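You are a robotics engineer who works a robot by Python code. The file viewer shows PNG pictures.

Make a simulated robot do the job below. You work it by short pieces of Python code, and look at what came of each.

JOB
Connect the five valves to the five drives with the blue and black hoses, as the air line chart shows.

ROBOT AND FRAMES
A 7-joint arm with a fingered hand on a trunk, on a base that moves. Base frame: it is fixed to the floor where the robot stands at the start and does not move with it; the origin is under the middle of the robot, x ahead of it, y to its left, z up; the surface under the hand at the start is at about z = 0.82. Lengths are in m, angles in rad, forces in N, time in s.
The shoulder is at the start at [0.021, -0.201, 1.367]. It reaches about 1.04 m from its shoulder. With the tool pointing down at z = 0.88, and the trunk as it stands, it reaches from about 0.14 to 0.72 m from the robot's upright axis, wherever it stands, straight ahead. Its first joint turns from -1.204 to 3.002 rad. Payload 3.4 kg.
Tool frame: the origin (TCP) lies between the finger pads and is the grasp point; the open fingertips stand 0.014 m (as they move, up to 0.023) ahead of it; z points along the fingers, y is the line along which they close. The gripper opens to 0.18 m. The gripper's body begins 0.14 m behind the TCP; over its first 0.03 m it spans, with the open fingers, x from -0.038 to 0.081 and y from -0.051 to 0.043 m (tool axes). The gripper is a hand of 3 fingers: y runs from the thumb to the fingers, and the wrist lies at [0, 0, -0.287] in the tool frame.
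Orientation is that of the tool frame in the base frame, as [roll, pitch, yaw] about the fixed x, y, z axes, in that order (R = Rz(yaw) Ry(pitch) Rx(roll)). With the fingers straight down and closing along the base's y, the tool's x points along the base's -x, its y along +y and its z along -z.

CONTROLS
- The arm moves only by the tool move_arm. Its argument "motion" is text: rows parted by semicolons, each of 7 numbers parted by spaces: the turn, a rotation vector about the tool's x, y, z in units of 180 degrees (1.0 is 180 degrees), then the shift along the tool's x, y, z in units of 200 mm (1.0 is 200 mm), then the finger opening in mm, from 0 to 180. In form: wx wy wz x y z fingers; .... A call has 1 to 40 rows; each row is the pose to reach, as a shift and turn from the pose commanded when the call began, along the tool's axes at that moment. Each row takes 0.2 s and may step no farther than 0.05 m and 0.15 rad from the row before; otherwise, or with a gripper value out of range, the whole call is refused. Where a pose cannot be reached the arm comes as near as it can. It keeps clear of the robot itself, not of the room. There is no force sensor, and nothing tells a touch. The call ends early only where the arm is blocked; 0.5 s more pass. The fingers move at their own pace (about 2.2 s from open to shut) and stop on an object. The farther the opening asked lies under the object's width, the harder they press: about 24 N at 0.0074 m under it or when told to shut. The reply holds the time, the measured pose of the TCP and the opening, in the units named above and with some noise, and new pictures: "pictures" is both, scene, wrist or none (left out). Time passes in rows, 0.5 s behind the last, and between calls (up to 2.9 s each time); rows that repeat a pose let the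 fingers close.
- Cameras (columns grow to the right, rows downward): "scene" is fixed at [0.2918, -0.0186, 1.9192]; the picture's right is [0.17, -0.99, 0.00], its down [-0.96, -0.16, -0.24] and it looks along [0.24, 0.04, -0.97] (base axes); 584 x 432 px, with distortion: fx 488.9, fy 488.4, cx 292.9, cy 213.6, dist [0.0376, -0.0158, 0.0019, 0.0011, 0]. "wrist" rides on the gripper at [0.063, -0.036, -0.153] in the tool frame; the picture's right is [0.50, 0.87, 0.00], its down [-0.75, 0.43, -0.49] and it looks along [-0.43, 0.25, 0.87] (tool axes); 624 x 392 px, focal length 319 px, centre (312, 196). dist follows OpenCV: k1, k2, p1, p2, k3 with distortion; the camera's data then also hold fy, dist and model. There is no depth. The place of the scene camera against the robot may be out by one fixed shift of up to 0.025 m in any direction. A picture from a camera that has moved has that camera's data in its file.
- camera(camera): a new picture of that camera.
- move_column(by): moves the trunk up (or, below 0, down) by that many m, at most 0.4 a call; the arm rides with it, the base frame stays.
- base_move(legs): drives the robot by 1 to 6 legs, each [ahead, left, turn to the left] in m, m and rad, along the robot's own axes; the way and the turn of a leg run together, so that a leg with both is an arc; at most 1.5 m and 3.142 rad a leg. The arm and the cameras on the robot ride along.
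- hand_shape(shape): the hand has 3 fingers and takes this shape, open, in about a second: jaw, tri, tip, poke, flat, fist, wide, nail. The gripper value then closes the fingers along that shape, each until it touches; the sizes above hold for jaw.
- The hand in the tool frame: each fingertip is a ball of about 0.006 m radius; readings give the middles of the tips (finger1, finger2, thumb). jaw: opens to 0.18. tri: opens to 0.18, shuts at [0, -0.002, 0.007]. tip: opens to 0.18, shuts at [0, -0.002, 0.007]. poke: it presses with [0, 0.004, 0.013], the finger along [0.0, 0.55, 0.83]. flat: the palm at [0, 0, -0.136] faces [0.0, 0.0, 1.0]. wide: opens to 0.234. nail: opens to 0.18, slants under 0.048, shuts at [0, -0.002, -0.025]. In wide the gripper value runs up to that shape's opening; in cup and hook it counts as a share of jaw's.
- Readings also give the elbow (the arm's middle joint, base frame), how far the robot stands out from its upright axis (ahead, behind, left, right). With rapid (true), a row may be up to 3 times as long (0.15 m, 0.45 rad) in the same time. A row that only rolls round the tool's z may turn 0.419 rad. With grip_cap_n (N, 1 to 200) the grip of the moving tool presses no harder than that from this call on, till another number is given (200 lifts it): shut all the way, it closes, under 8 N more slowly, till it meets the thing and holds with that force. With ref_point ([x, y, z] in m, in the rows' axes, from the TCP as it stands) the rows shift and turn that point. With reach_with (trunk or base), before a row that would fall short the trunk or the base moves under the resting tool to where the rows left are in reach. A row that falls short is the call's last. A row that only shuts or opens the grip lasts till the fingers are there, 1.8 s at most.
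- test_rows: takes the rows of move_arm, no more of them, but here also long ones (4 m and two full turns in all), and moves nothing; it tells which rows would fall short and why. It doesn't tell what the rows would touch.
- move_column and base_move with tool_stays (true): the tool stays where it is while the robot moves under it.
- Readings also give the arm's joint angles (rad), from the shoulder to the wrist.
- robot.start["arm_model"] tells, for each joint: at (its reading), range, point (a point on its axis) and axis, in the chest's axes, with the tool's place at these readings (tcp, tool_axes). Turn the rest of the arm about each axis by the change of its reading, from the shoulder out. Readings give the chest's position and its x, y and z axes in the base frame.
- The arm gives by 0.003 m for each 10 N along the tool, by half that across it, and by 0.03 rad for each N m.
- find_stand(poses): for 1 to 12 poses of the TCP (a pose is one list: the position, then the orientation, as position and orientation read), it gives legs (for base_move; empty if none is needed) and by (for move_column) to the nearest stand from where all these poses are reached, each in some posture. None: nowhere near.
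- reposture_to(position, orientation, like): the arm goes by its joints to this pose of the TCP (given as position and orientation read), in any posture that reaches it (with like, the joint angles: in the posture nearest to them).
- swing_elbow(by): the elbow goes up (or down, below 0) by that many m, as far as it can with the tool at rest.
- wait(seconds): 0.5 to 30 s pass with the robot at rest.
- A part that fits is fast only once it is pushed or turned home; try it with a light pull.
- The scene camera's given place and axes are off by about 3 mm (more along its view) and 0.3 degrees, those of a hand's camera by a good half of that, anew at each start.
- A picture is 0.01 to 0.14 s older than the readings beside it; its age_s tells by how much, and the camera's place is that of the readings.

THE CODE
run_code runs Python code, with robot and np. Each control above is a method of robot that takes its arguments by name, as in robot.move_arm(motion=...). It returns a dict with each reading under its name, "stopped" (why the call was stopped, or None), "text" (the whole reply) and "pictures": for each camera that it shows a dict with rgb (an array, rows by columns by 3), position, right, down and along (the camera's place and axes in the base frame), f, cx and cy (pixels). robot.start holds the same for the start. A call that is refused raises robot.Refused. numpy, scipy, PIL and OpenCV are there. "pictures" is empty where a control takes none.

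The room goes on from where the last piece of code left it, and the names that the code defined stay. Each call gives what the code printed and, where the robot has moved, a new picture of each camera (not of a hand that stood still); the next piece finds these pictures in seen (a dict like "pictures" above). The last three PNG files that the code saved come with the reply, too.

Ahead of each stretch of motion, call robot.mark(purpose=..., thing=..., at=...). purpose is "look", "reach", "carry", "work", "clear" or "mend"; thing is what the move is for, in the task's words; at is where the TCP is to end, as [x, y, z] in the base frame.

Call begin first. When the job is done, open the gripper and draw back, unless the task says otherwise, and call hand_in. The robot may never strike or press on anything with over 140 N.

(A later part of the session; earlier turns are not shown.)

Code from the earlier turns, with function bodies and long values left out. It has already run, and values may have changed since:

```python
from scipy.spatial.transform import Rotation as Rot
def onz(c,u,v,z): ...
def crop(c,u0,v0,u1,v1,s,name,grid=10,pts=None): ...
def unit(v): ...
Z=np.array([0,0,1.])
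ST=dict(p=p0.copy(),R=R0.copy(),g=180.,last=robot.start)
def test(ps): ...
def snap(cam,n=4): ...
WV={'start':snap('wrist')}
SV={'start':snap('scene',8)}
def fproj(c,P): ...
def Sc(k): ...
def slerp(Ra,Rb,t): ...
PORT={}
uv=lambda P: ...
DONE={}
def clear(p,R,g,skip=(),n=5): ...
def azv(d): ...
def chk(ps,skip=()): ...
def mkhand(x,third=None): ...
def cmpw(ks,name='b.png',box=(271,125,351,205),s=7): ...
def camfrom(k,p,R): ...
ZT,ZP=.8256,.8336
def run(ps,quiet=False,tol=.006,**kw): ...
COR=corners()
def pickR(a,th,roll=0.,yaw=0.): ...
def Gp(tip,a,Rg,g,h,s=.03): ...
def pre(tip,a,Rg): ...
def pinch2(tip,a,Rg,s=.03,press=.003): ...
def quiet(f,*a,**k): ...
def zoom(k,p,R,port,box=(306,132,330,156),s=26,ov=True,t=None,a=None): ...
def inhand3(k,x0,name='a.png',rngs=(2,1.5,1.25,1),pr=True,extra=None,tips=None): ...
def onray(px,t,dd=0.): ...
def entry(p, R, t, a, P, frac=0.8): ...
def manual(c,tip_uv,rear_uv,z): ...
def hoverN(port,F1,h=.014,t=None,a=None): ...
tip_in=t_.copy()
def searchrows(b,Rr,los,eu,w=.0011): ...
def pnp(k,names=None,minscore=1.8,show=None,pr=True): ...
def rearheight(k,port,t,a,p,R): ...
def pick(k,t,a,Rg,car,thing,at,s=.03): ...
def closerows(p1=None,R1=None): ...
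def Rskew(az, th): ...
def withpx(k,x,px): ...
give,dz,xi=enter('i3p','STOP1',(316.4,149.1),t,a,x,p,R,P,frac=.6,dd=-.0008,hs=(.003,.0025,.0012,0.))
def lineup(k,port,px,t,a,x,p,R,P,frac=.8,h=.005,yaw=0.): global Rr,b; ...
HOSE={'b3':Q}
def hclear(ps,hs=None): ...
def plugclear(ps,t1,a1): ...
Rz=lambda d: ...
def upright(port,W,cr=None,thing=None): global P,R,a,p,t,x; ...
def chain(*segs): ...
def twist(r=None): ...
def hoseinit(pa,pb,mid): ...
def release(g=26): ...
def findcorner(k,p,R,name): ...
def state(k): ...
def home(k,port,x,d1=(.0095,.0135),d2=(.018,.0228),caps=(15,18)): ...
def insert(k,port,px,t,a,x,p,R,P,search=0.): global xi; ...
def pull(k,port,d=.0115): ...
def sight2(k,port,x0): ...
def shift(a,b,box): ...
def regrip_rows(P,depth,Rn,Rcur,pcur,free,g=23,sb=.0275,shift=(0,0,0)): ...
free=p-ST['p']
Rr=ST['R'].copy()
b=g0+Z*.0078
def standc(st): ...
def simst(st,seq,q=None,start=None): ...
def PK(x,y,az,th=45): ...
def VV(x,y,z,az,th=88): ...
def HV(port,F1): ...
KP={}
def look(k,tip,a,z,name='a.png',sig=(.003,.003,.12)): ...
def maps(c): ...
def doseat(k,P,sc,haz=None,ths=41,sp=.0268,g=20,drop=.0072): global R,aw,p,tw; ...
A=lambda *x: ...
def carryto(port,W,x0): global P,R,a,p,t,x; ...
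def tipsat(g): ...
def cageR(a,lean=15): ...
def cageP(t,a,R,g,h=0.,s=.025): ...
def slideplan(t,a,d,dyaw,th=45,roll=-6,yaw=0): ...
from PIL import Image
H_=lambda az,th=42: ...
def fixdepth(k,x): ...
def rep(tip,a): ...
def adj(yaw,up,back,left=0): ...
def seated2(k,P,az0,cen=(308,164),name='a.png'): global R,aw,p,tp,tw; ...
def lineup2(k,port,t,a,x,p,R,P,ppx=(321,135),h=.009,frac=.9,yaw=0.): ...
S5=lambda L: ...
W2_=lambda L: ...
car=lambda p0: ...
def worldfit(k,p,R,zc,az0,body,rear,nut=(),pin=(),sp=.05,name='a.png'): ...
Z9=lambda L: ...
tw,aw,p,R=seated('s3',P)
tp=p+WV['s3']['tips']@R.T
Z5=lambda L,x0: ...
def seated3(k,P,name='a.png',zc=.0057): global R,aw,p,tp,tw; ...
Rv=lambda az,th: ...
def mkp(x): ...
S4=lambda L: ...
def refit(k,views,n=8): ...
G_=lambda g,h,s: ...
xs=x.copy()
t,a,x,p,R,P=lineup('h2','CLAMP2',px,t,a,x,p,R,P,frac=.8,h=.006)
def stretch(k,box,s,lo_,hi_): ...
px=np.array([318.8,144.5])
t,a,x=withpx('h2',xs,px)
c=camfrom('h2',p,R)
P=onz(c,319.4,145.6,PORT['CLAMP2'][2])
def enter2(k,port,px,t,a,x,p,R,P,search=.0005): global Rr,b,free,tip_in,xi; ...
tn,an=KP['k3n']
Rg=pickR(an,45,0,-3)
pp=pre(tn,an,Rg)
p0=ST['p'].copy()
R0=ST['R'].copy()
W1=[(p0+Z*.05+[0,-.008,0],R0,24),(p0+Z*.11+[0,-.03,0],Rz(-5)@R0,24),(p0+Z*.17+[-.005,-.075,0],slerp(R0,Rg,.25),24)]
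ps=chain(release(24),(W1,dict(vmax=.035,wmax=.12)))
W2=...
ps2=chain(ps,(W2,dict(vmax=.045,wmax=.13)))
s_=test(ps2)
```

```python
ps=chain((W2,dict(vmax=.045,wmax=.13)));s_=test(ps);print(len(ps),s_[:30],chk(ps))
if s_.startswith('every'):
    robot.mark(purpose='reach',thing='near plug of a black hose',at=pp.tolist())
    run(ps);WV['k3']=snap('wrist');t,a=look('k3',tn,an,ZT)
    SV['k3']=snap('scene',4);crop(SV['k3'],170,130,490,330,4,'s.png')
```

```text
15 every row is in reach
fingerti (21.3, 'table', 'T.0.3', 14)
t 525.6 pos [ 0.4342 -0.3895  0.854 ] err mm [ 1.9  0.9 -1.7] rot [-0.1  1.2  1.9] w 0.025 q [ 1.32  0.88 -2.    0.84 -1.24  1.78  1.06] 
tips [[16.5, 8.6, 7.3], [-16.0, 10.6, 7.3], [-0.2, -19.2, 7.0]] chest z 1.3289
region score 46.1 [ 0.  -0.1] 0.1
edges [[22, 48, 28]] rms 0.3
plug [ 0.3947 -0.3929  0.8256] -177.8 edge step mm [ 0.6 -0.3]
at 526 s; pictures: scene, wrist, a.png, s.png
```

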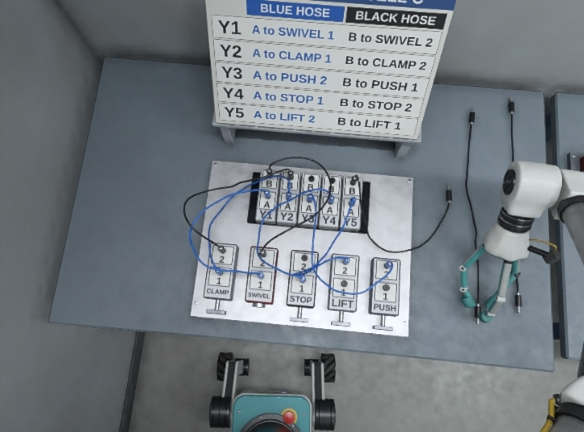

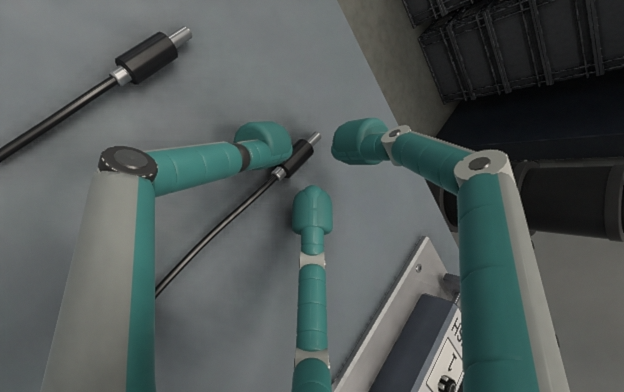

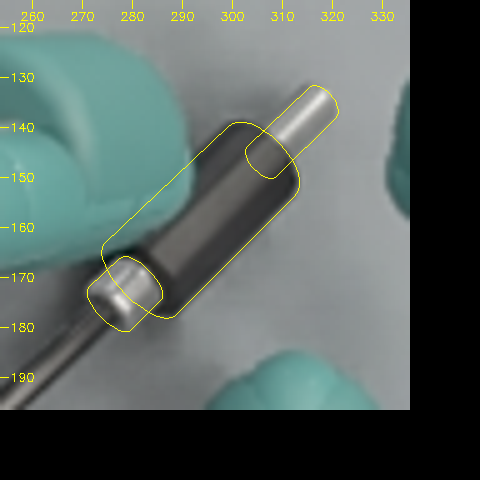

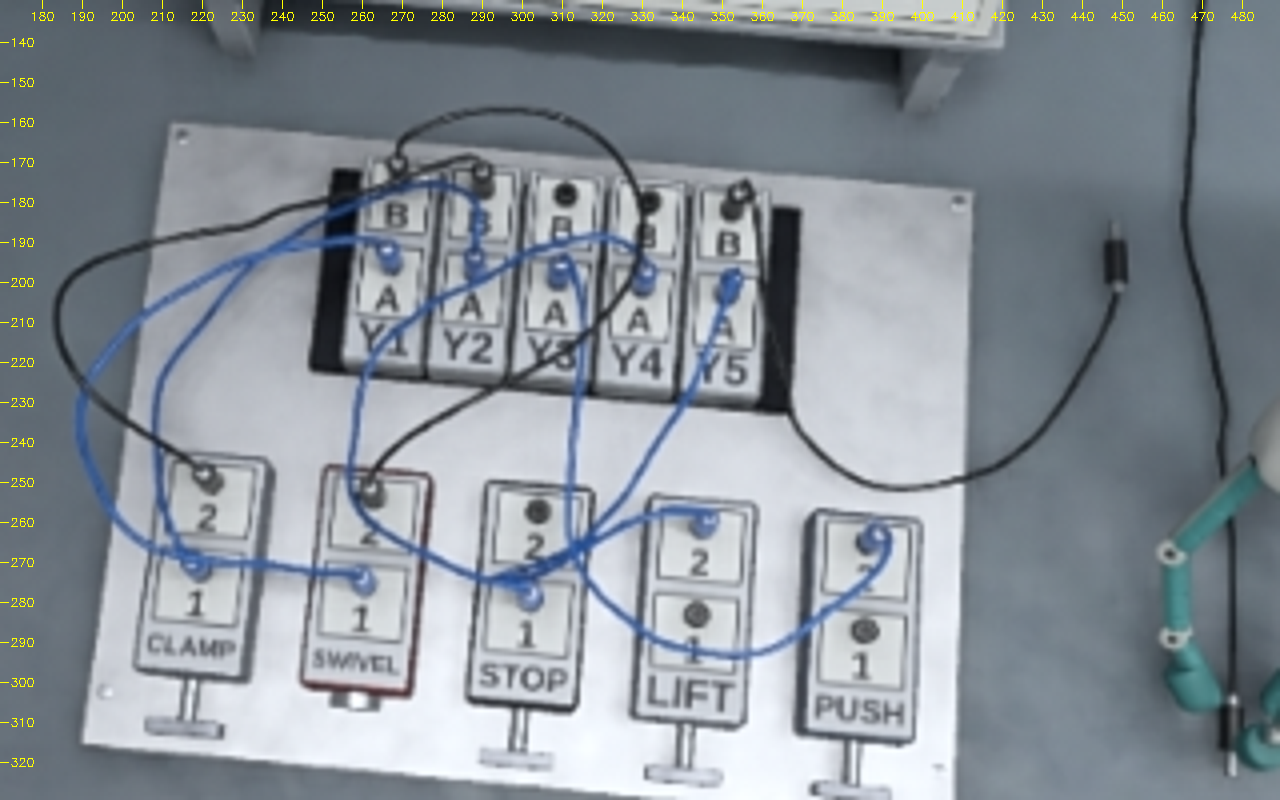

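```python
KP['k3n']=(t,a);Rg=pickR(a,45,0,-3)
PE2=COR['PUSHFR'][0]+azv(94)*.0015;aS=azv(146);RS=pickR(aS,41);pS=Gp(PE2+aS*.0235+Z*.0053,aS,RS,16,0)
car=lambda p0:[(p0+[.018,.012,.05],H_(171,44),11),(np.array([.48,-.315,.915]),H_(159,42),11),(np.array([.508,-.25,.905]),H_(150,41),11),(pS+Z*.012,RS,11)]
robot.mark(purpose='reach',thing='near plug of a black hose',at=pinch2(t,a,Rg,s=.029)[-1][0].tolist())
out=pick('k3',t,a,Rg,car,'black plug to Y3 B',pS,s=.029)
```

```text
17 every row is in reach (14.0, 'plugPUSH2', 'F1.0.0', 7)
t 527.3 pos [ 0.4254 -0.391   0.8355] err mm [1.7 0.8 1.8] rot [-1.2  2.8  0.7] w 0.0163 q [ 1.27  0.88 -1.99  0.8  -1.22  1.75  1.06] 
tips [[7.0, 4.1, 5.5], [-9.8, 7.3, 6.5], [-0.2, -12.4, 5.9]] chest z 1.3274
score 49.5 edges [[0, 33, 27]] rms 0.34
centre [-4.4 -2.3  8.4] tip [13.5  4.9 27.3] a [0.6615 0.2696 0.6998] theta 45.3 ball dist [11.3, 11.0, 11.0] s [19.8, 29.4, 28.7] pinch above axis 1.1
t 530.1 pos [ 0.5063 -0.2103  0.8895] err mm [ 2.2  1.6 -0.1] rot [1.  1.8 0.3] w 0.0135 q [ 1.23  0.73 -1.79  0.68 -0.88  1.79  1.64] 
tips [[6.8, 4.4, 5.6], [-11.9, 6.5, 6.9], [0.2, -12.4, 7.3]] chest z 1.3279
score 53.1 edges [[0, 34, 30]] rms 0.37
centre [-5.7 -3.  10.5] tip [12.4  6.6 28.2] a [0.6677 0.3559 0.6538] theta 49.2 ball dist [13.2, 11.5, 11.5] s [19.3, 30.2, 28.5] pinch above axis 2.5
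rings ['PUSH1'] res 0.0 vs cmd [1.4 1.2 0. ] [0.7 1.8 0.2]
at 530 s; pictures: scene, wrist, b.png
```

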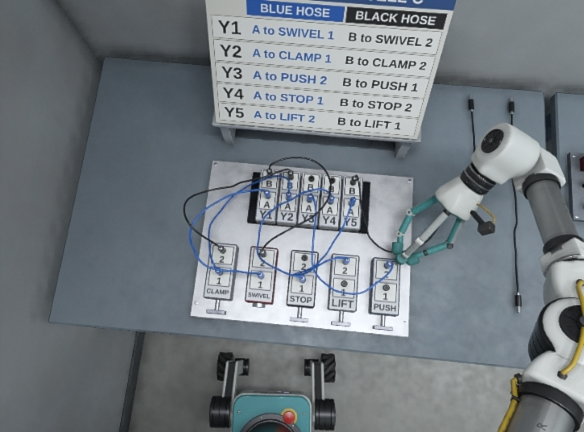

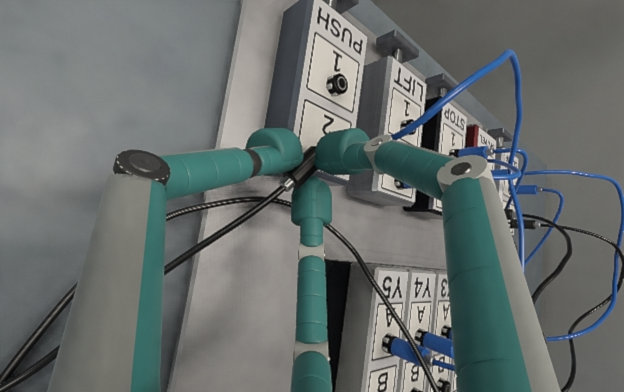

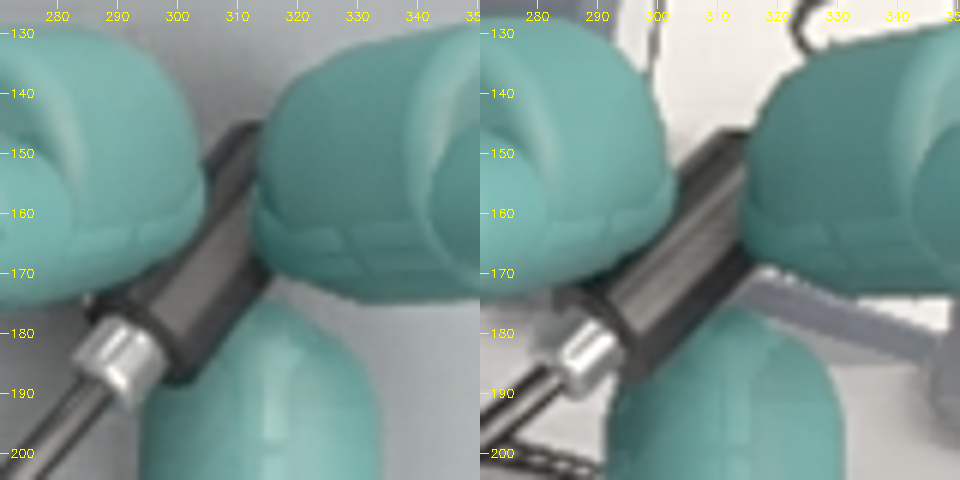

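```python
tipT,aT,xh,p,R=out;tipT,aT,xh=fixdepth('ak3',xh)
ok=doseat('k3',PE2,.0225,haz=144,sp=.0268)
if ok:
    P=PE2;quiet(seated3,'sk3',PE2);rep(tw,aw);print('balls uv rel corner',np.round((uv(tp)-uv(COR['PUSHFR'][0]))*1e3,1));cmpw(['ak3','sk3','sk4f'],s=5)
```

```text
depth -2.0 dist [11.6, 12.0, 10.5] s [18.5, 29.4, 27.7]
hand az 144 plug [-0.82  0.56  0.14] pinch s 28.6 back -2.8
every row is in reach [(5.6, 'PUSH', 'T.0.0'), (9.0, 'plugPUSH2', 'F1.0.0'), (9.8, 'fPUSH2', 'F1.0.0')]
t 531.6 pos [ 0.503  -0.209   0.8727] err mm [2.3 2.4 2.2] rot [ 5.9 -0.   0.2] w 0.0192 q [ 1.19  0.74 -1.78  0.69 -0.87  1.75  1.65] 
tips [[11.2, 4.6, 6.7], [-12.9, 7.5, 7.0], [-0.1, -14.9, 7.1]] chest z 1.3279
rings ['PUSH1'] res 0.1 vs cmd [1.5 1.9 2.6] [ 5.5  0.5 -1. ]
score 30.5 az 146.0 hand az 143.7 pitch -0.6 support s,left [26.2  1.3] balls s,left,up [[17.6, 1.5, 10.2], [30.4, -12.6, -4.7], [29.5, 13.1, -5.0]]
az 148.1 pitch -2.1 support s,left,up [25.4  1.1 -5.7] balls [[17.2, 1.0, 10.4], [30.2, -12.7, -4.9], [28.3, 13.0, -5.1]]
balls uv rel corner [[-7.1  6.8 15.8]
 [11.9  9.9  1. ]
 [-4.7 -9.8  0.8]]
at 532 s; pictures: scene, wrist, a.png, b.png
```

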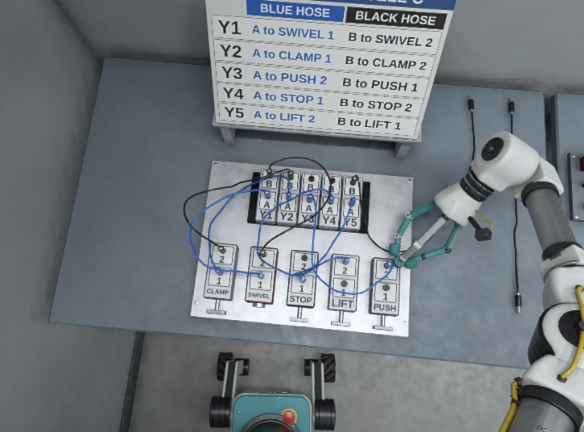

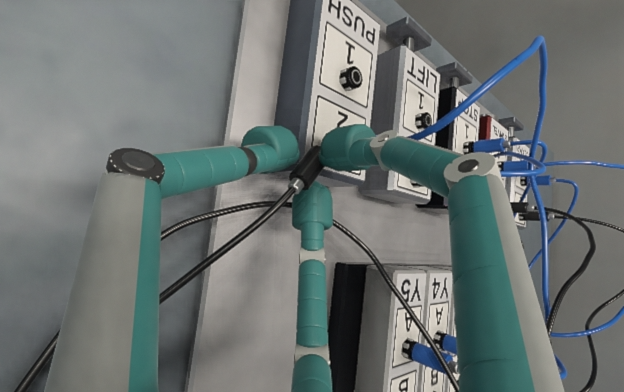

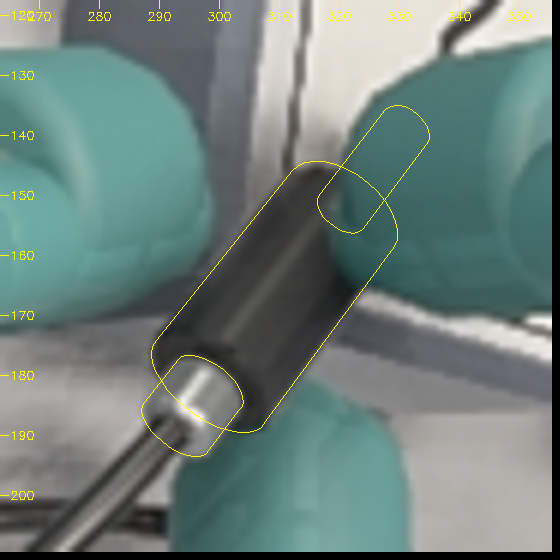

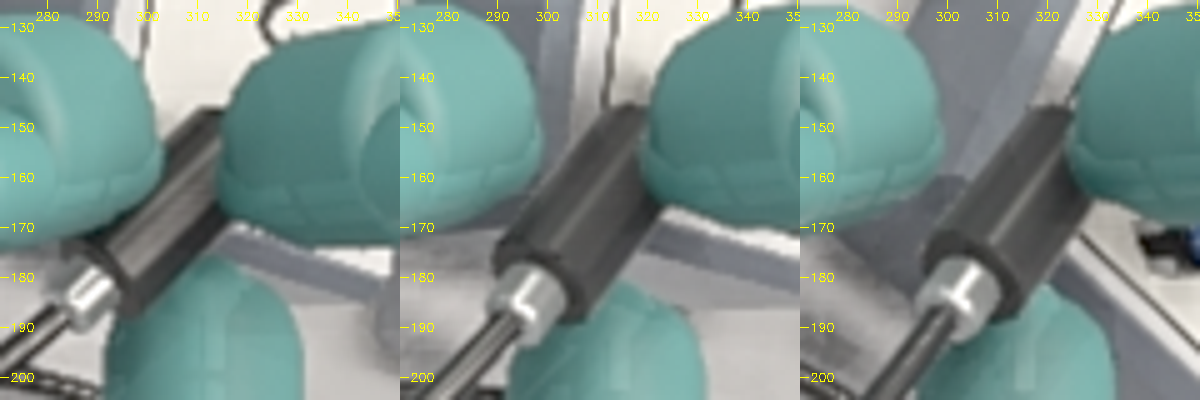

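```python
p0=ST['p'].copy();R0=ST['R'].copy()
tg,ag=mkhand(np.array([0,0,.005,-.01,.27]));ph,Ri=hoverN('Y3B',157,.016,tg,ag)
cr=closerows(p0,Rz(2)@R0)[1:];p1,R1=cr[-1][:2]
W=[(p1+[.007,-.007,.025],R1,0),(np.array([.495,-.215,.975]),slerp(R1,Ri,.15),0),(np.array([.44,-.165,1.012]),slerp(R1,Ri,.35),0),(np.array([.395,-.115,1.015]),slerp(R1,Ri,.5),0),(np.array([.50,-.045,1.025]),slerp(R1,Ri,.78),0),(np.array([.625,-.002,1.015]),slerp(R1,Ri,.97),0),(ph+[-.003,.003,.045],Ri,0),(ph,Ri,0)]
ps=chain(cr,(W,dict(vmax=.035,wmax=.12)));T_=np.array([q+R_@tg for q,R_,g in ps]);print(hclear(ps[4:]))
for k_,Q in HOSE.items():
    D=np.linalg.norm(T_[:,None]-Q[None],axis=2);print(k_,round(D.min()*1e3),np.unravel_index(D.argmin(),D.shape)[0],end='; ')
upright('Y3B',W,cr=cr,thing='black plug to Y3 B')
```

```text
[('b3', np.float64(5.2), 18, 'F1.1.2', [0.592, 0.014, 0.937]), ('b2', np.float64(22.2), 18, 'F1.1.0', [0.609, 0.05, 0.923]), ('b1', np.float64(70.2), 18, 'F1.1.2', [0.589, 0.095, 0.911]), ('b4', np.float64(22.4), 0, 'F1.0.3', [0.479, -0.184, 0.914]), ('b5', np.float64(66.8), 9, 'F2.0.0', [0.468, -0.065, 0.939]), ('k2', np.float64(-6.7), 18, 'T.1.0', [0.644, -0.025, 0.95])]
b3 36 18; b2 52 20; b1 102 21; b4 18 5; b5 55 13; k2 33 19; 23 every row is in reach
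 (17.8, 'plugY3A', 'F1.0.8', 18) [0.882, 0.913, 0.942, 0.962, 0.975, 0.983, 0.985, 0.985, 0.987, 0.988, 0.99, 0.99, 0.987, 0.984, 0.981, 0.961, 0.929, 0.904, 0.892]
t 533.1 pos [ 0.5029 -0.2121  0.8852] err mm [ 2.2 -0.7  1.7] rot [-2.4 -0.9  1.4] w 0.0176 q [ 1.22  0.74 -1.78  0.71 -0.89  1.77  1.65] 
tips [[10.2, 6.2, 5.6], [-9.3, 3.7, 4.6], [0.3, -10.6, 5.1]] chest z 1.3279
closed [ 0.0002 -0.0003  0.0051 -0.0091  0.3382] 31.2 0.0176
t 537.6 pos [0.6432 0.0073 0.9261] err mm [ 0.7  1.3 -0.2] rot [ 1.6 -3.6  2.3] w 0.0155 q [ 1.57  0.43 -1.85  1.31 -1.79  1.25  2.54] 
tips [[10.0, 5.1, 6.0], [-7.6, 3.1, 5.9], [0.5, -10.5, 6.2]] chest z 1.333
h n [9, 33, 39, 14] res [0.18, -0.03, 0.01, 0.05] rms 0.61 tip [ 5.8  2.6 29. ] a [0.177 0.124 0.976] th 12.4 ball [9.7, 9.8, 10.2] s [21.4, 24.9, 24.8]
score 34.8 tip px [319.7 145.6]
rings ['Y3B', 'Y4B'] res 0.1 vs cmd [0.7 0.1 0.1] [ 1.2 -3.8  2.5]
ring points 15 port shift mm [0.01 0.08]
tip-port [ 0.9 -0.5 18.2] axis [ 0.064  0.008 -0.998] port px [327.  131.4]
at 538 s; pictures: scene, wrist, a.png, b.png
```

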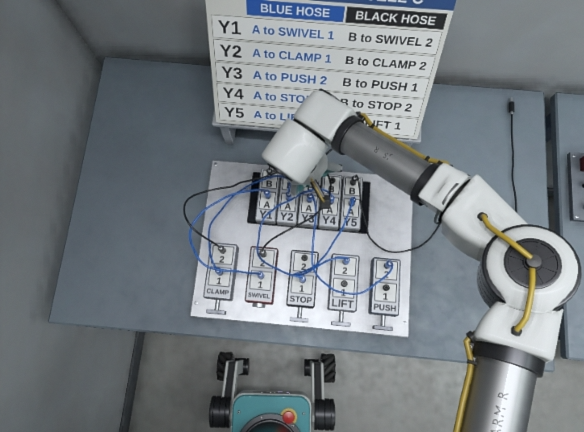

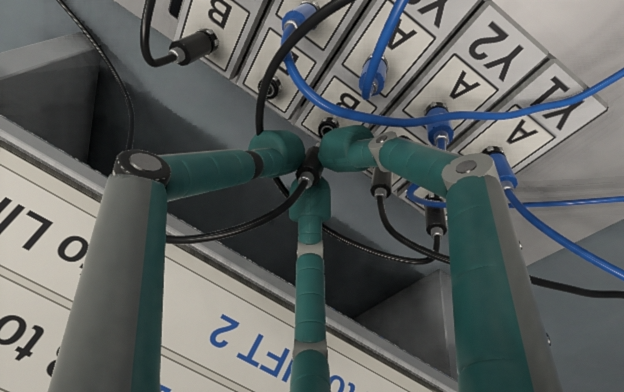

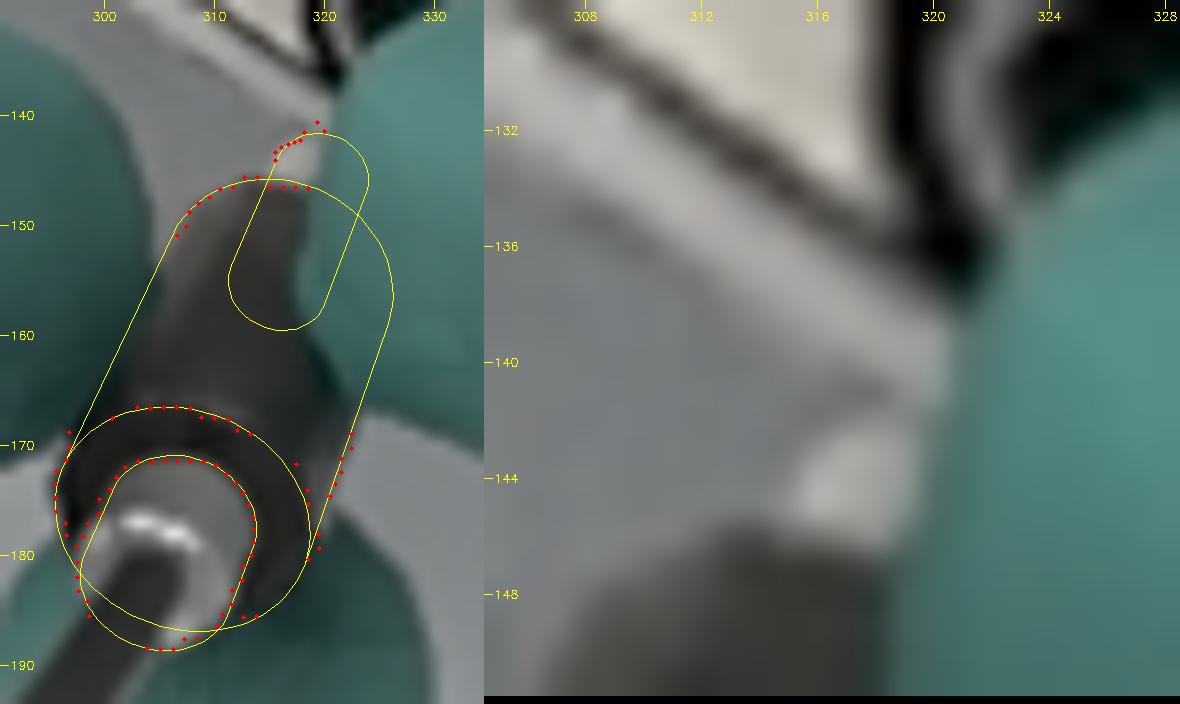

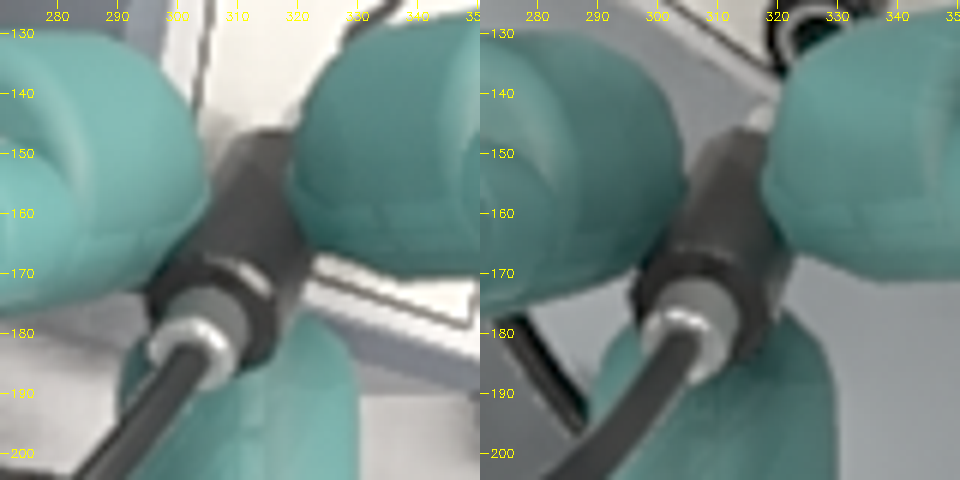

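```python
px=np.array([319.5,145.8]);xs=x.copy()
dR=Rot.from_rotvec(np.cross(R@a,-Z)*.8).as_matrix();Rn=dR@R;pe=P-Rn@t-Z*.016;cl=clear(pe,Rn,10,skip=('fY3B','valves'),n=4);print(cl)
if cl[0][0]>3:
    t,a,x,p,R,P=lineup('h2','Y3B',px,t,a,x,p,R,P,frac=.8,h=.006)
    t,a,x=withpx('h2',xs,px);print(np.round(R@a,3),np.round((p+R@t-P)*1e3,1))
    Image.fromarray(zoom('h2',p,R,'Y3B',box=(306,130,330,154),s=26)).save('b.png')
```

```text
[(8.7, 'plugY3A', 'F1.1.0'), (8.9, 'plugY2A', 'F1.1.3'), (17.7, 'fY3A', 'F1.0.7'), (20.4, 'plugY2B', 'F2.0.8')]
t 538.7 pos [0.6423 0.006  0.9139] err mm [2.  0.2 1. ] rot [ 0.5 -2.   3.2] w 0.0127 q [ 1.54  0.41 -1.85  1.25 -1.75  1.26  2.49] 
tips [[9.2, 6.0, 6.6], [-7.6, 3.1, 5.9], [0.8, -9.3, 6.2]] chest z 1.333
h2 n [3, 24, 35, 14] res [-0.01, -0.1, -0.09, 0.04] rms 0.51 tip [ 3.   3.4 28.4] a [0.069 0.141 0.988] th 7.5 ball [9.5, 9.4, 9.5] s [20.7, 22.9, 23.8]
score 30.6 tip px [318.4 150.5]
rings ['Y4B'] res 0.1 vs cmd [0.9 0.3 1.3] [ 1.  -3.2  2.4]
ring points 3
tip-port [-0.   0.8  7.2] axis [ 0.117  0.032 -0.993] port px [319.5 144.5]
h2 n [8, 39, 36, 14] res [0.46, 0.0, -0.09, 0.1] rms 0.74 tip [ 5.3  2.8 30.5] a [0.152 0.114 0.982] th 10.9 ball [9.5, 9.5, 9.3] s [22.5, 26.1, 25.9]
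[ 0.039 -0.006 -0.999] [-1.8 -0.3  4.7]
at 539 s; pictures: scene, wrist, a.png, b.png
```

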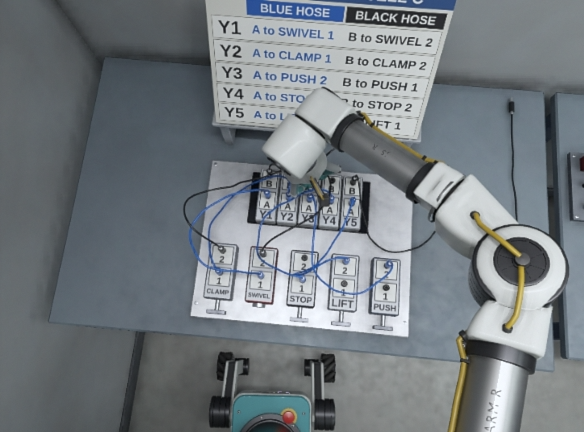

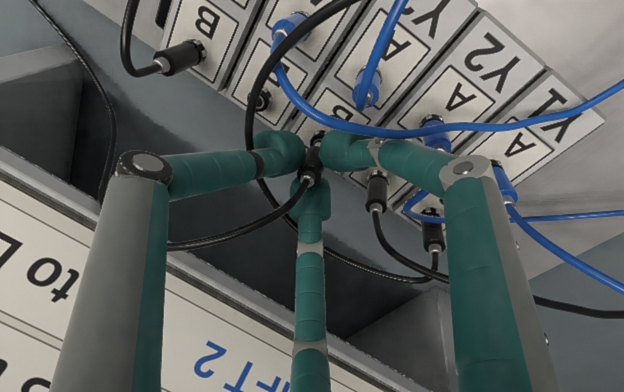

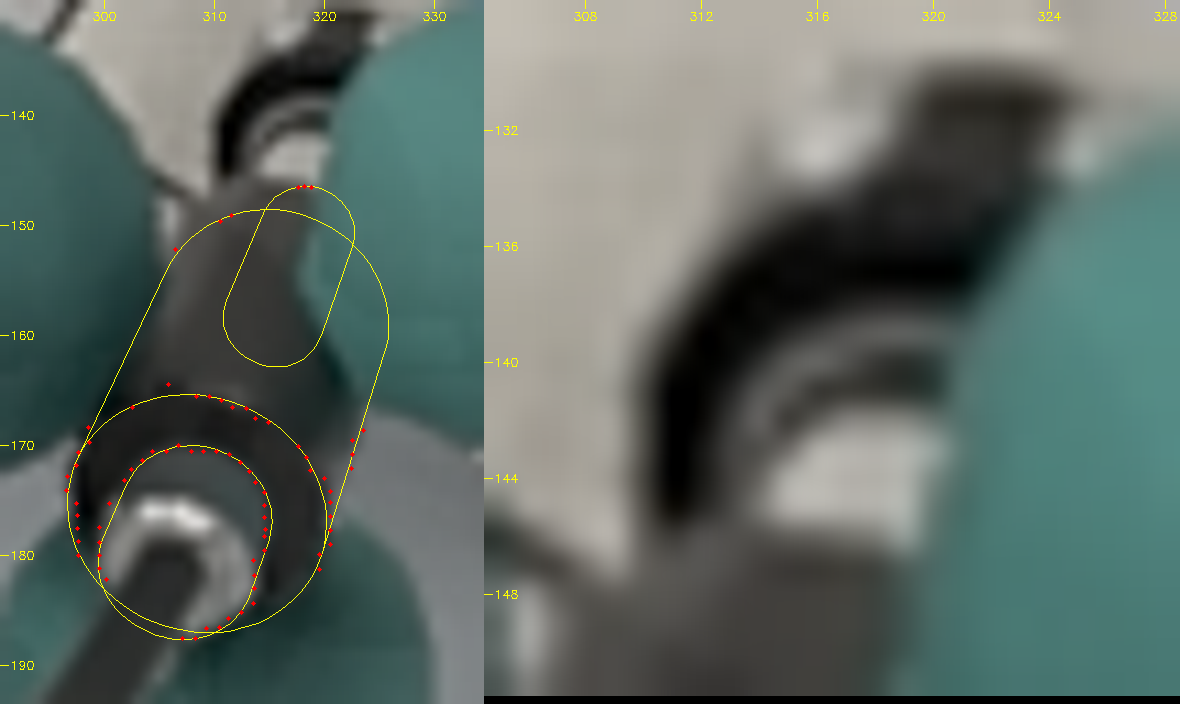

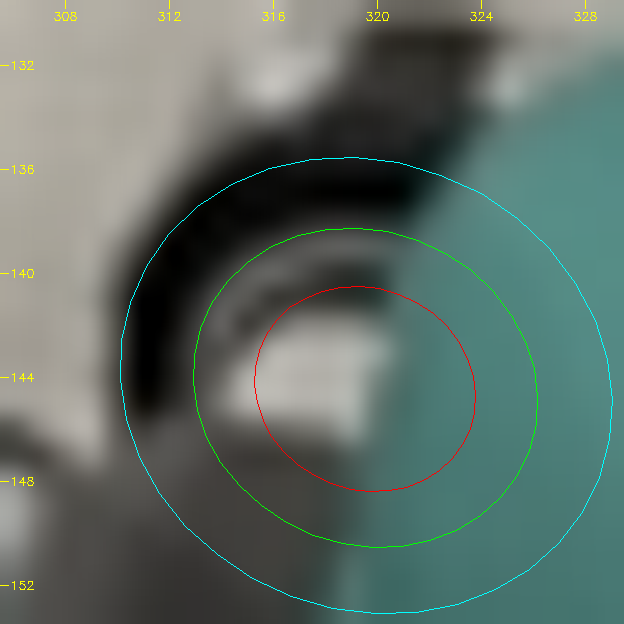

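```python
px=np.array([318.8,145.6]);t,a,x=withpx('h2',x,px);WV['h2']=WV.pop('h2')
if enter2('iy3b','Y3B',px,t,a,x,p,R,P): print(home('y3b','Y3B',xi))
```

```text
h2 n [10, 38, 35, 13] res [0.17, -0.04, -0.11, 0.05] rms 0.63 tip [ 5.1  2.5 30.6] a [0.147 0.103 0.984] th 10.3 ball [9.6, 9.5, 9.2] s [22.6, 26.1, 25.8]
t 540.9 pos [0.6421 0.0071 0.9051] err mm [-0.3  0.5  3. ] rot [ 0.6 -3.   3.2] w 0.0131 q [ 1.52  0.4  -1.85  1.23 -1.76  1.25  2.49] 
tips [[9.2, 6.0, 6.6], [-7.8, 3.3, 5.7], [0.8, -9.3, 6.2]] chest z 1.333
iy3b n [9, 30, 38, 16] res [0.05, -0.09, 0.17, 0.05] rms 0.59 tip [ 5.   1.9 30.3] a [0.149 0.07  0.986] th 9.4 ball [9.6, 9.6, 9.4] s [22.5, 26.1, 25.2]
give mm [-0.8  0.2  2.2] plug moved in hand [-0.1 -0.6 -0.2] [-0.1  0.4 -0.3] tip-port [-0.2 -0.2 -3.5] twist [5. 9. 0.]
iy3b rear disc px [309.3 176.8] depth of pin mm 5.6 miss 2.1
j1y3b give [-0.5  0.5  6.3] twist [ 5.  7. -3.]
jy3b give [-1.1  0.   8.1] twist [13. 22.  2.]
jy3b n [6, 26, 39, 13] res [-0.04, -0.18, -0.04, -0.08] rms 0.61 tip [ 3.8  3.6 27.1] a [0.169 0.136 0.976] th 12.4 ball [9.2, 9.0, 9.5] s [21.2, 23.5, 23.9]
score 30.7 tip px [319.5 150.3]
tip-port [ -0.    1.8 -12.3]
jy3b rear disc px [306.2 181.8] depth of pin mm 12.8 miss 1.5
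True
at 543 s; pictures: scene, wrist, b.png, a.png
```

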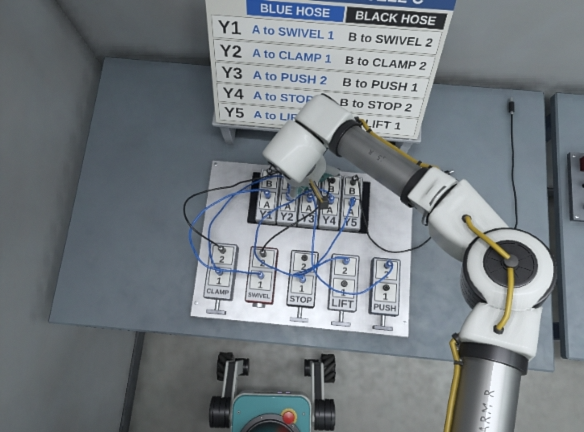

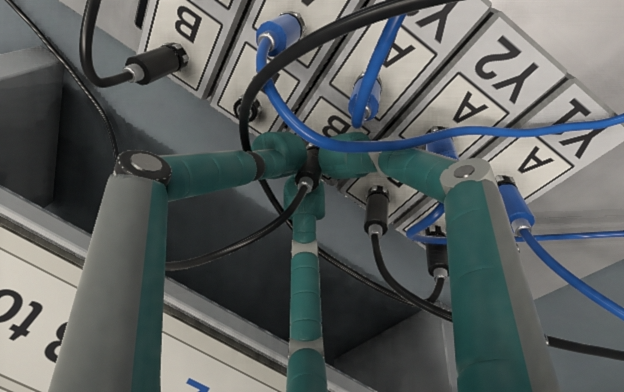

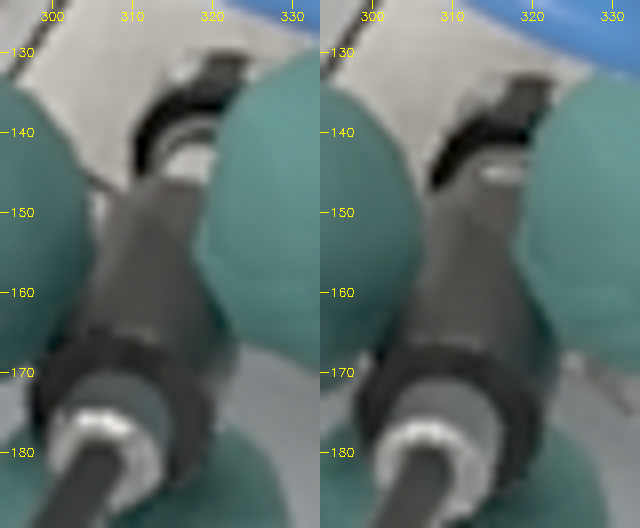

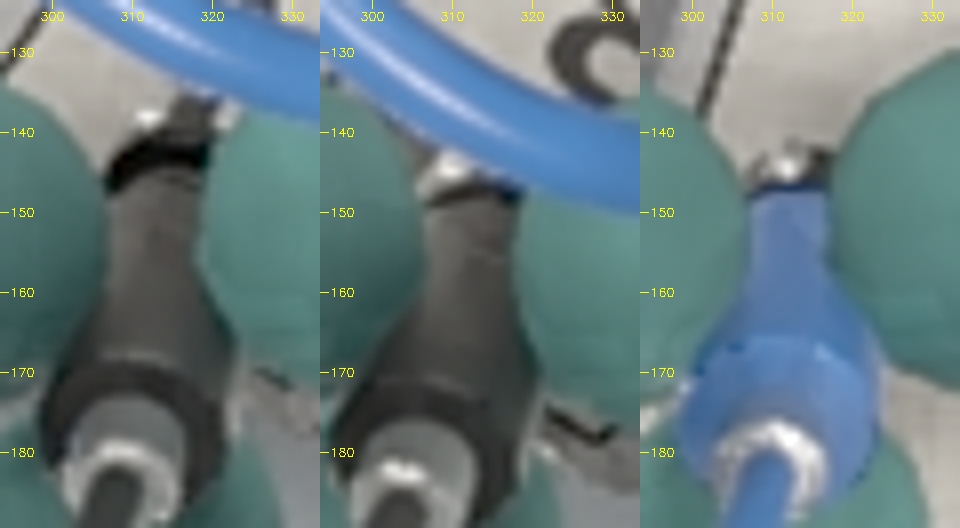

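```python
pull('ky3b','Y3B',.0105)
p3,R3,_=pnp('ky3b',minscore=1.5);t2,a2,x2,im=inhand3('ky3b',x-[0,0,.001,0,0],name=None,rngs=(2,1.25,1));rearheight('ky3b','Y3B',t2,a2,p3,R3)
```

```text
ky3b give [-0.4 -0.8 -2.4] twist [11. 17.  0.]
rings ['Y4B'] res 0.0 vs cmd [ 0.5 -0.4 -1.1] [-1.  -1.9  1.8]
ky3b n [21, 36, 29, 9] res [-0.18, -0.12, -0.22, 0.05] rms 0.81 tip [ 4.5  1.5 30.4] a [0.171 0.051 0.984] th 10.0 ball [9.4, 9.1, 9.2] s [23.6, 25.3, 26.3]
ky3b rear disc px [308.6 178.9] depth of pin mm 13.5 miss 1.2
at 544 s; pictures: scene, wrist, b.png
```

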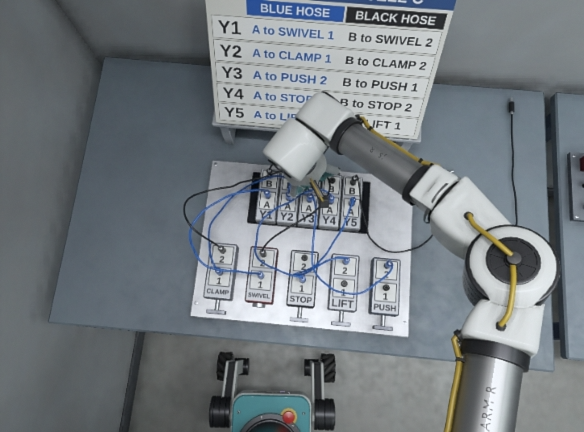

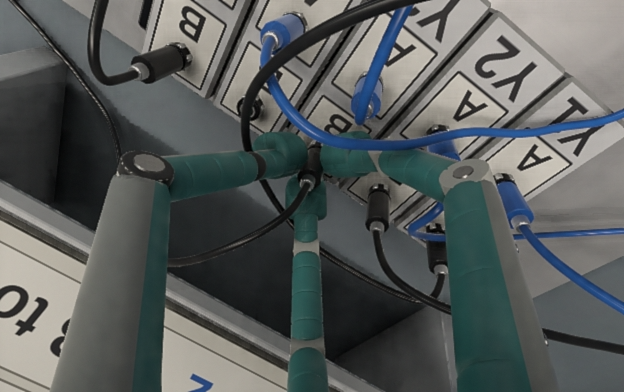

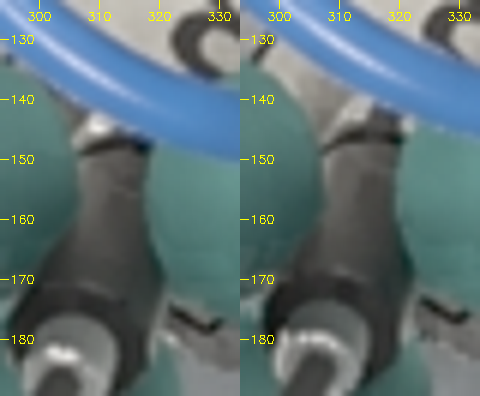

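```python
DONE['Y3B']='black'
p0=ST['p'].copy();R0=ST['R'].copy()
W1=[(p0+Z*.05+[-.002,0,0],R0,24),(p0+Z*.10+[-.008,-.003,0],Rz(4)@R0,24),(p0+Z*.145+[-.025,-.02,0],Rv(182,88),24)]
ps=chain(release(24),(W1,dict(vmax=.035,wmax=.12)));s_=test(ps);c_=chk(ps[3:],skip=('plugY3B',));print(len(ps),s_[:40],c_)
if s_.startswith('every') and c_[0]>2:
    robot.mark(purpose='clear',thing='black plug in Y3 B',at=ps[-1][0].tolist())
    r=run(ps,grip_cap_n=12);WV['m8']=snap('wrist',3);SV['m8']=snap('scene',6);crop(SV['m8'],280,130,520,330,5,'s.png')
    Image.fromarray(WV['m8']['rgb']).resize((1248,784),Image.LANCZOS).save('w.png')
```

```text
11 every row is in reach
fingertips at the  (13.4, 'plugY3A', 'F1.0.5', 0)
t 547.2 pos [ 0.619  -0.0131  1.0428] err mm [1.6 0.3 1.2] rot [ 4.9 -1.9  0.7] w 0.0232 q [ 1.65  0.5  -1.7   1.19 -1.46  1.52  1.84] 
tips [[16.4, 9.6, 7.5], [-16.7, 9.0, 7.2], [-0.6, -19.0, 6.7]] chest z 1.3328
at 547 s; pictures: scene, wrist, s.png, w.png
```

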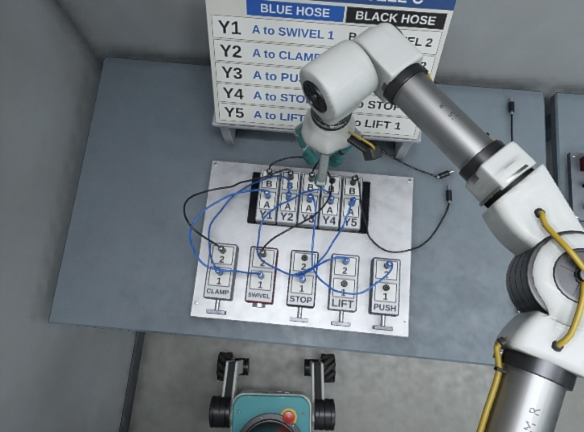

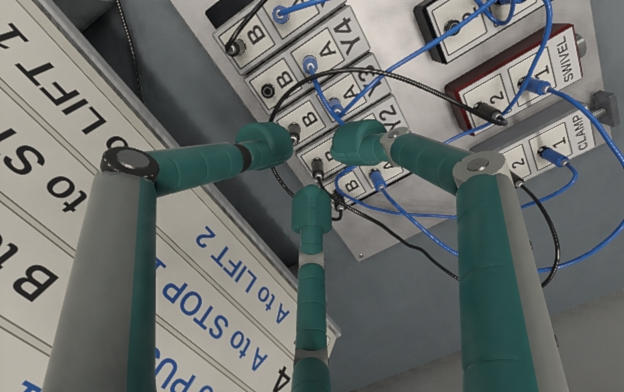

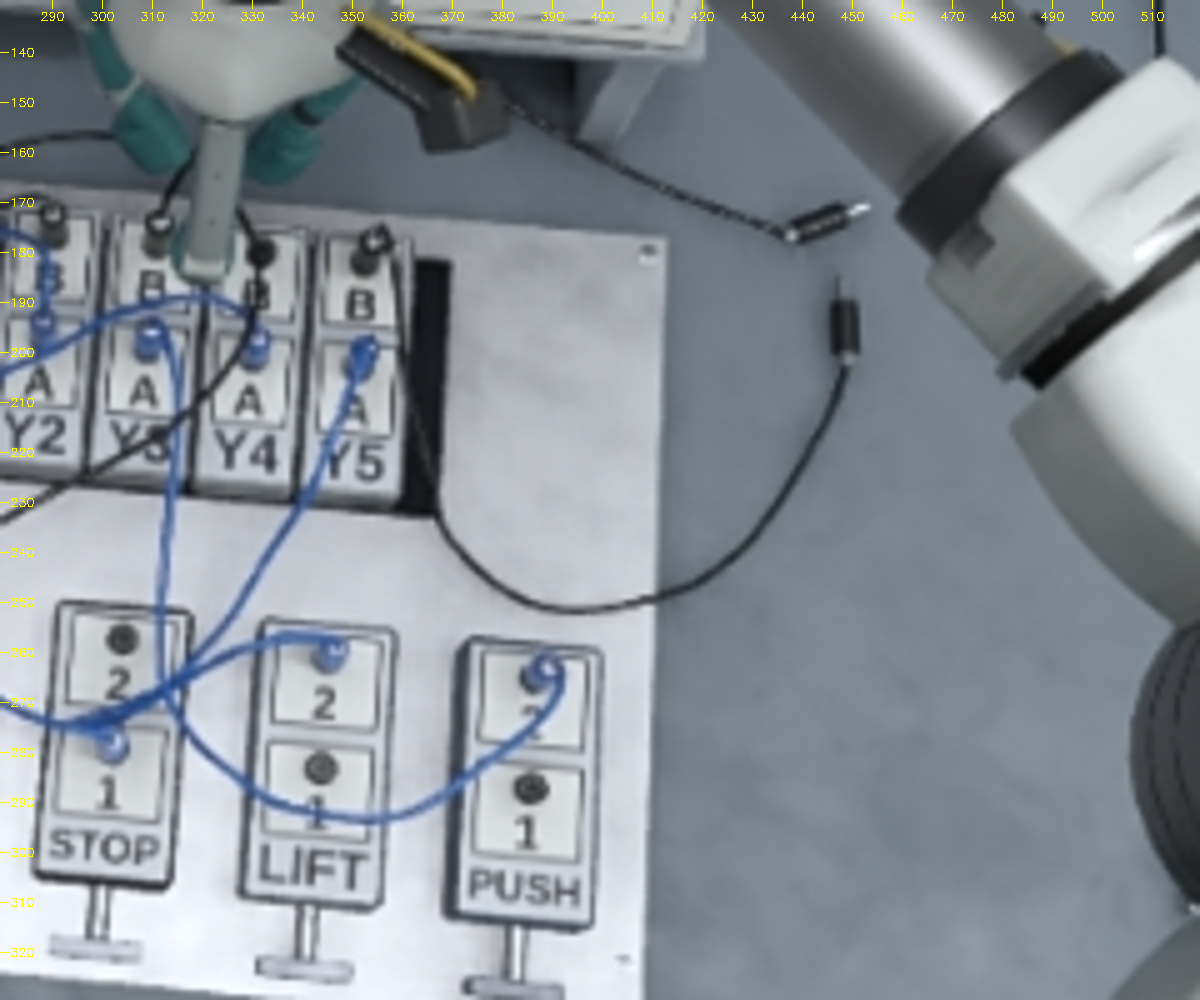

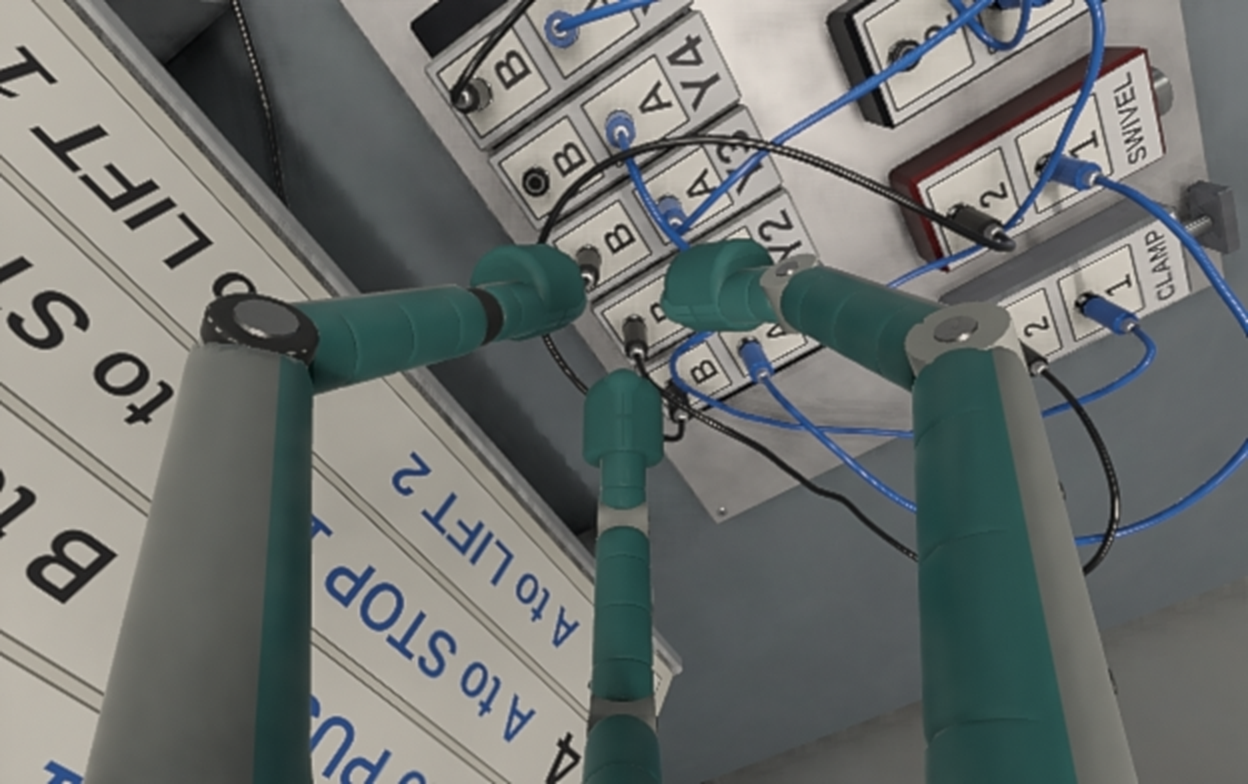

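```python
t,a=manual(Sc('m8'),(453.5,171),(436.8,177),ZT);print(t,np.degrees(np.arctan2(a[1],a[0])));KP['k3f']=(t,a)
tk,ak=manual(Sc('m8'),(447.2,184.5),(449.2,202.5),ZT);print(tk,np.degrees(np.arctan2(ak[1],ak[0])));KP['k1']=(tk,ak)
for th in(40,45,50):
  for roll in(0,-5):
    for yaw in(0,6,12,18):
        Rg=pickR(a,th,roll,yaw);pn=[(pre(t,a,Rg),Rg,26)]+[(p_,Rg,g) for p_,_,g in pinch2(t,a,Rg,s=.028)]
        print(th,roll,yaw,chk(pn,skip=('table',)),plugclear(pn,tk,ak)[::2])
```

```text
[ 0.7311 -0.316   0.8256] -60.390984622541005
[ 0.6957 -0.3044  0.8256] 10.855555658807447
40 0 0 (-20.0, 'chart', 'cam', 4) (np.float64(-0.0), 'F2.0.2')
40 0 6 (-9.2, 'chart', 'cam', 4) (np.float64(-1.5), 'F2.0.2')
40 0 12 (1.7, 'chart', 'cam', 4) (np.float64(-2.4), 'F2.0.2')
40 0 18 (8.3, 'plate', 'T.1.5', 4) (np.float64(-4.4), 'F2.0.3')
40 -5 0 (-7.2, 'chart', 'cam', 4) (np.float64(-0.6), 'F2.0.2')
40 -5 6 (3.1, 'chart', 'cam', 4) (np.float64(-2.2), 'F2.0.2')
40 -5 12 (13.3, 'chart', 'cam', 4) (np.float64(-3.2), 'F2.0.2')
40 -5 18 (11.2, 'plate', 'T.1.3', 4) (np.float64(-5.1), 'F2.0.3')
45 0 0 (-20.4, 'chart', 'cam', 4) (np.float64(0.0), 'F2.0.2')
45 0 6 (-10.6, 'chart', 'cam', 4) (np.float64(-1.4), 'F2.0.2')
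45 0 12 (-0.7, 'chart', 'cam', 4) (np.float64(-2.2), 'F2.0.2')
45 0 18 (9.2, 'chart', 'cam', 4) (np.float64(-3.9), 'F2.0.3')
45 -5 0 (-7.1, 'chart', 'cam', 4) (np.float64(-0.6), 'F2.0.2')
45 -5 6 (2.1, 'chart', 'cam', 4) (np.float64(-2.1), 'F2.0.2')
45 -5 12 (11.4, 'chart', 'cam', 4) (np.float64(-3.1), 'F2.0.2')
45 -5 18 (15.3, 'plate', 'T.1.3', 4) (np.float64(-4.6), 'F2.0.3')
50 0 0 (-21.7, 'chart', 'cam', 4) (np.float64(0.1), 'F2.0.2')
50 0 6 (-13.0, 'chart', 'cam', 4) (np.float64(-1.2), 'F2.0.2')
50 0 12 (-4.1, 'chart', 'cam', 4) (np.float64(-2.0), 'F2.0.2')
50 0 18 (4.9, 'chart', 'cam', 4) (np.float64(-3.3), 'F2.0.3')
50 -5 0 (-7.9, 'chart', 'cam', 4) (np.float64(-0.6), 'F2.0.2')
50 -5 6 (0.2, 'chart', 'cam', 4) (np.float64(-2.1), 'F2.0.2')
50 -5 12 (8.4, 'chart', 'cam', 4) (np.float64(-3.0), 'F2.0.2')
50 -5 18 (16.5, 'chart', 'cam', 4) (np.float64(-4.0), 'F2.0.3')
at 547 s; pictures: none, as the robot has not moved
```

```python
Rg=pickR(a,45,-5,10);pp=pre(t,a,Rg)+Z*.002
W2=[(np.array([.60,-.10,1.055]),Rv(232,78),26),(np.array([.63,-.21,1.01]),Rv(280,60),26),(np.array([.675,-.275,.925]),slerp(Rg,Rv(305,50),.5),26),(pp+[-.006,0,.015],Rg,26),(pp,Rg,26)]
ps=chain((W2,dict(vmax=.045,wmax=.14)));s_=test(ps);c_=chk(ps);print(len(ps),s_[:40],c_,hclear(ps))
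if s_.startswith('every') and c_[0]>5:
    robot.mark(purpose='reach',thing='free plug of the black hose from Y3 B',at=pp.tolist())
    run(ps);WV['k3g']=snap('wrist');t,a=look('k3g',t,a,ZT);Image.fromarray(WV['k3g']['rgb']).resize((1248,784),Image.LANCZOS).save('w.png')
```

```text
20 every row is in reach
fingertips at the  (19.2, 'table', 'F2.0.3', 19) [('b3', np.float64(78.9), 0, 'F1.0.0', [0.6, -0.016, 0.95]), ('b2', np.float64(114.3), 0, 'F2.0.0', [0.619, 0.056, 0.928]), ('b1', np.float64(146.5), 0, 'F2.0.2', [0.581, 0.117, 0.948]), ('b4', np.float64(97.5), 19, 'body', [0.46, -0.182, 0.942]), ('b5', np.float64(64.4), 19, 'body', [0.582, -0.085, 0.938]), ('k2', np.float64(73.8), 0, 'F1.0.0', [0.589, -0.034, 0.956])]
t 551.7 pos [ 0.7137 -0.2837  0.8591] err mm [ 2.  -0.5  3.5] rot [-1.3 -4.4  0.2] w 0.0256 q [ 1.53  0.61 -2.15  1.33 -2.32  1.2   0.08] 
tips [[15.7, 8.7, 7.6], [-17.5, 9.6, 7.1], [-0.2, -19.5, 7.1]] chest z 1.3322
region score 46.8 [-0.6  2.6] 2.1
edges [[18, 65, 29]] rms 0.33
plug [ 0.7312 -0.3127  0.8256] -58.7 edge step mm [0.1 0.3]
at 552 s; pictures: scene, wrist, a.png, w.png
```

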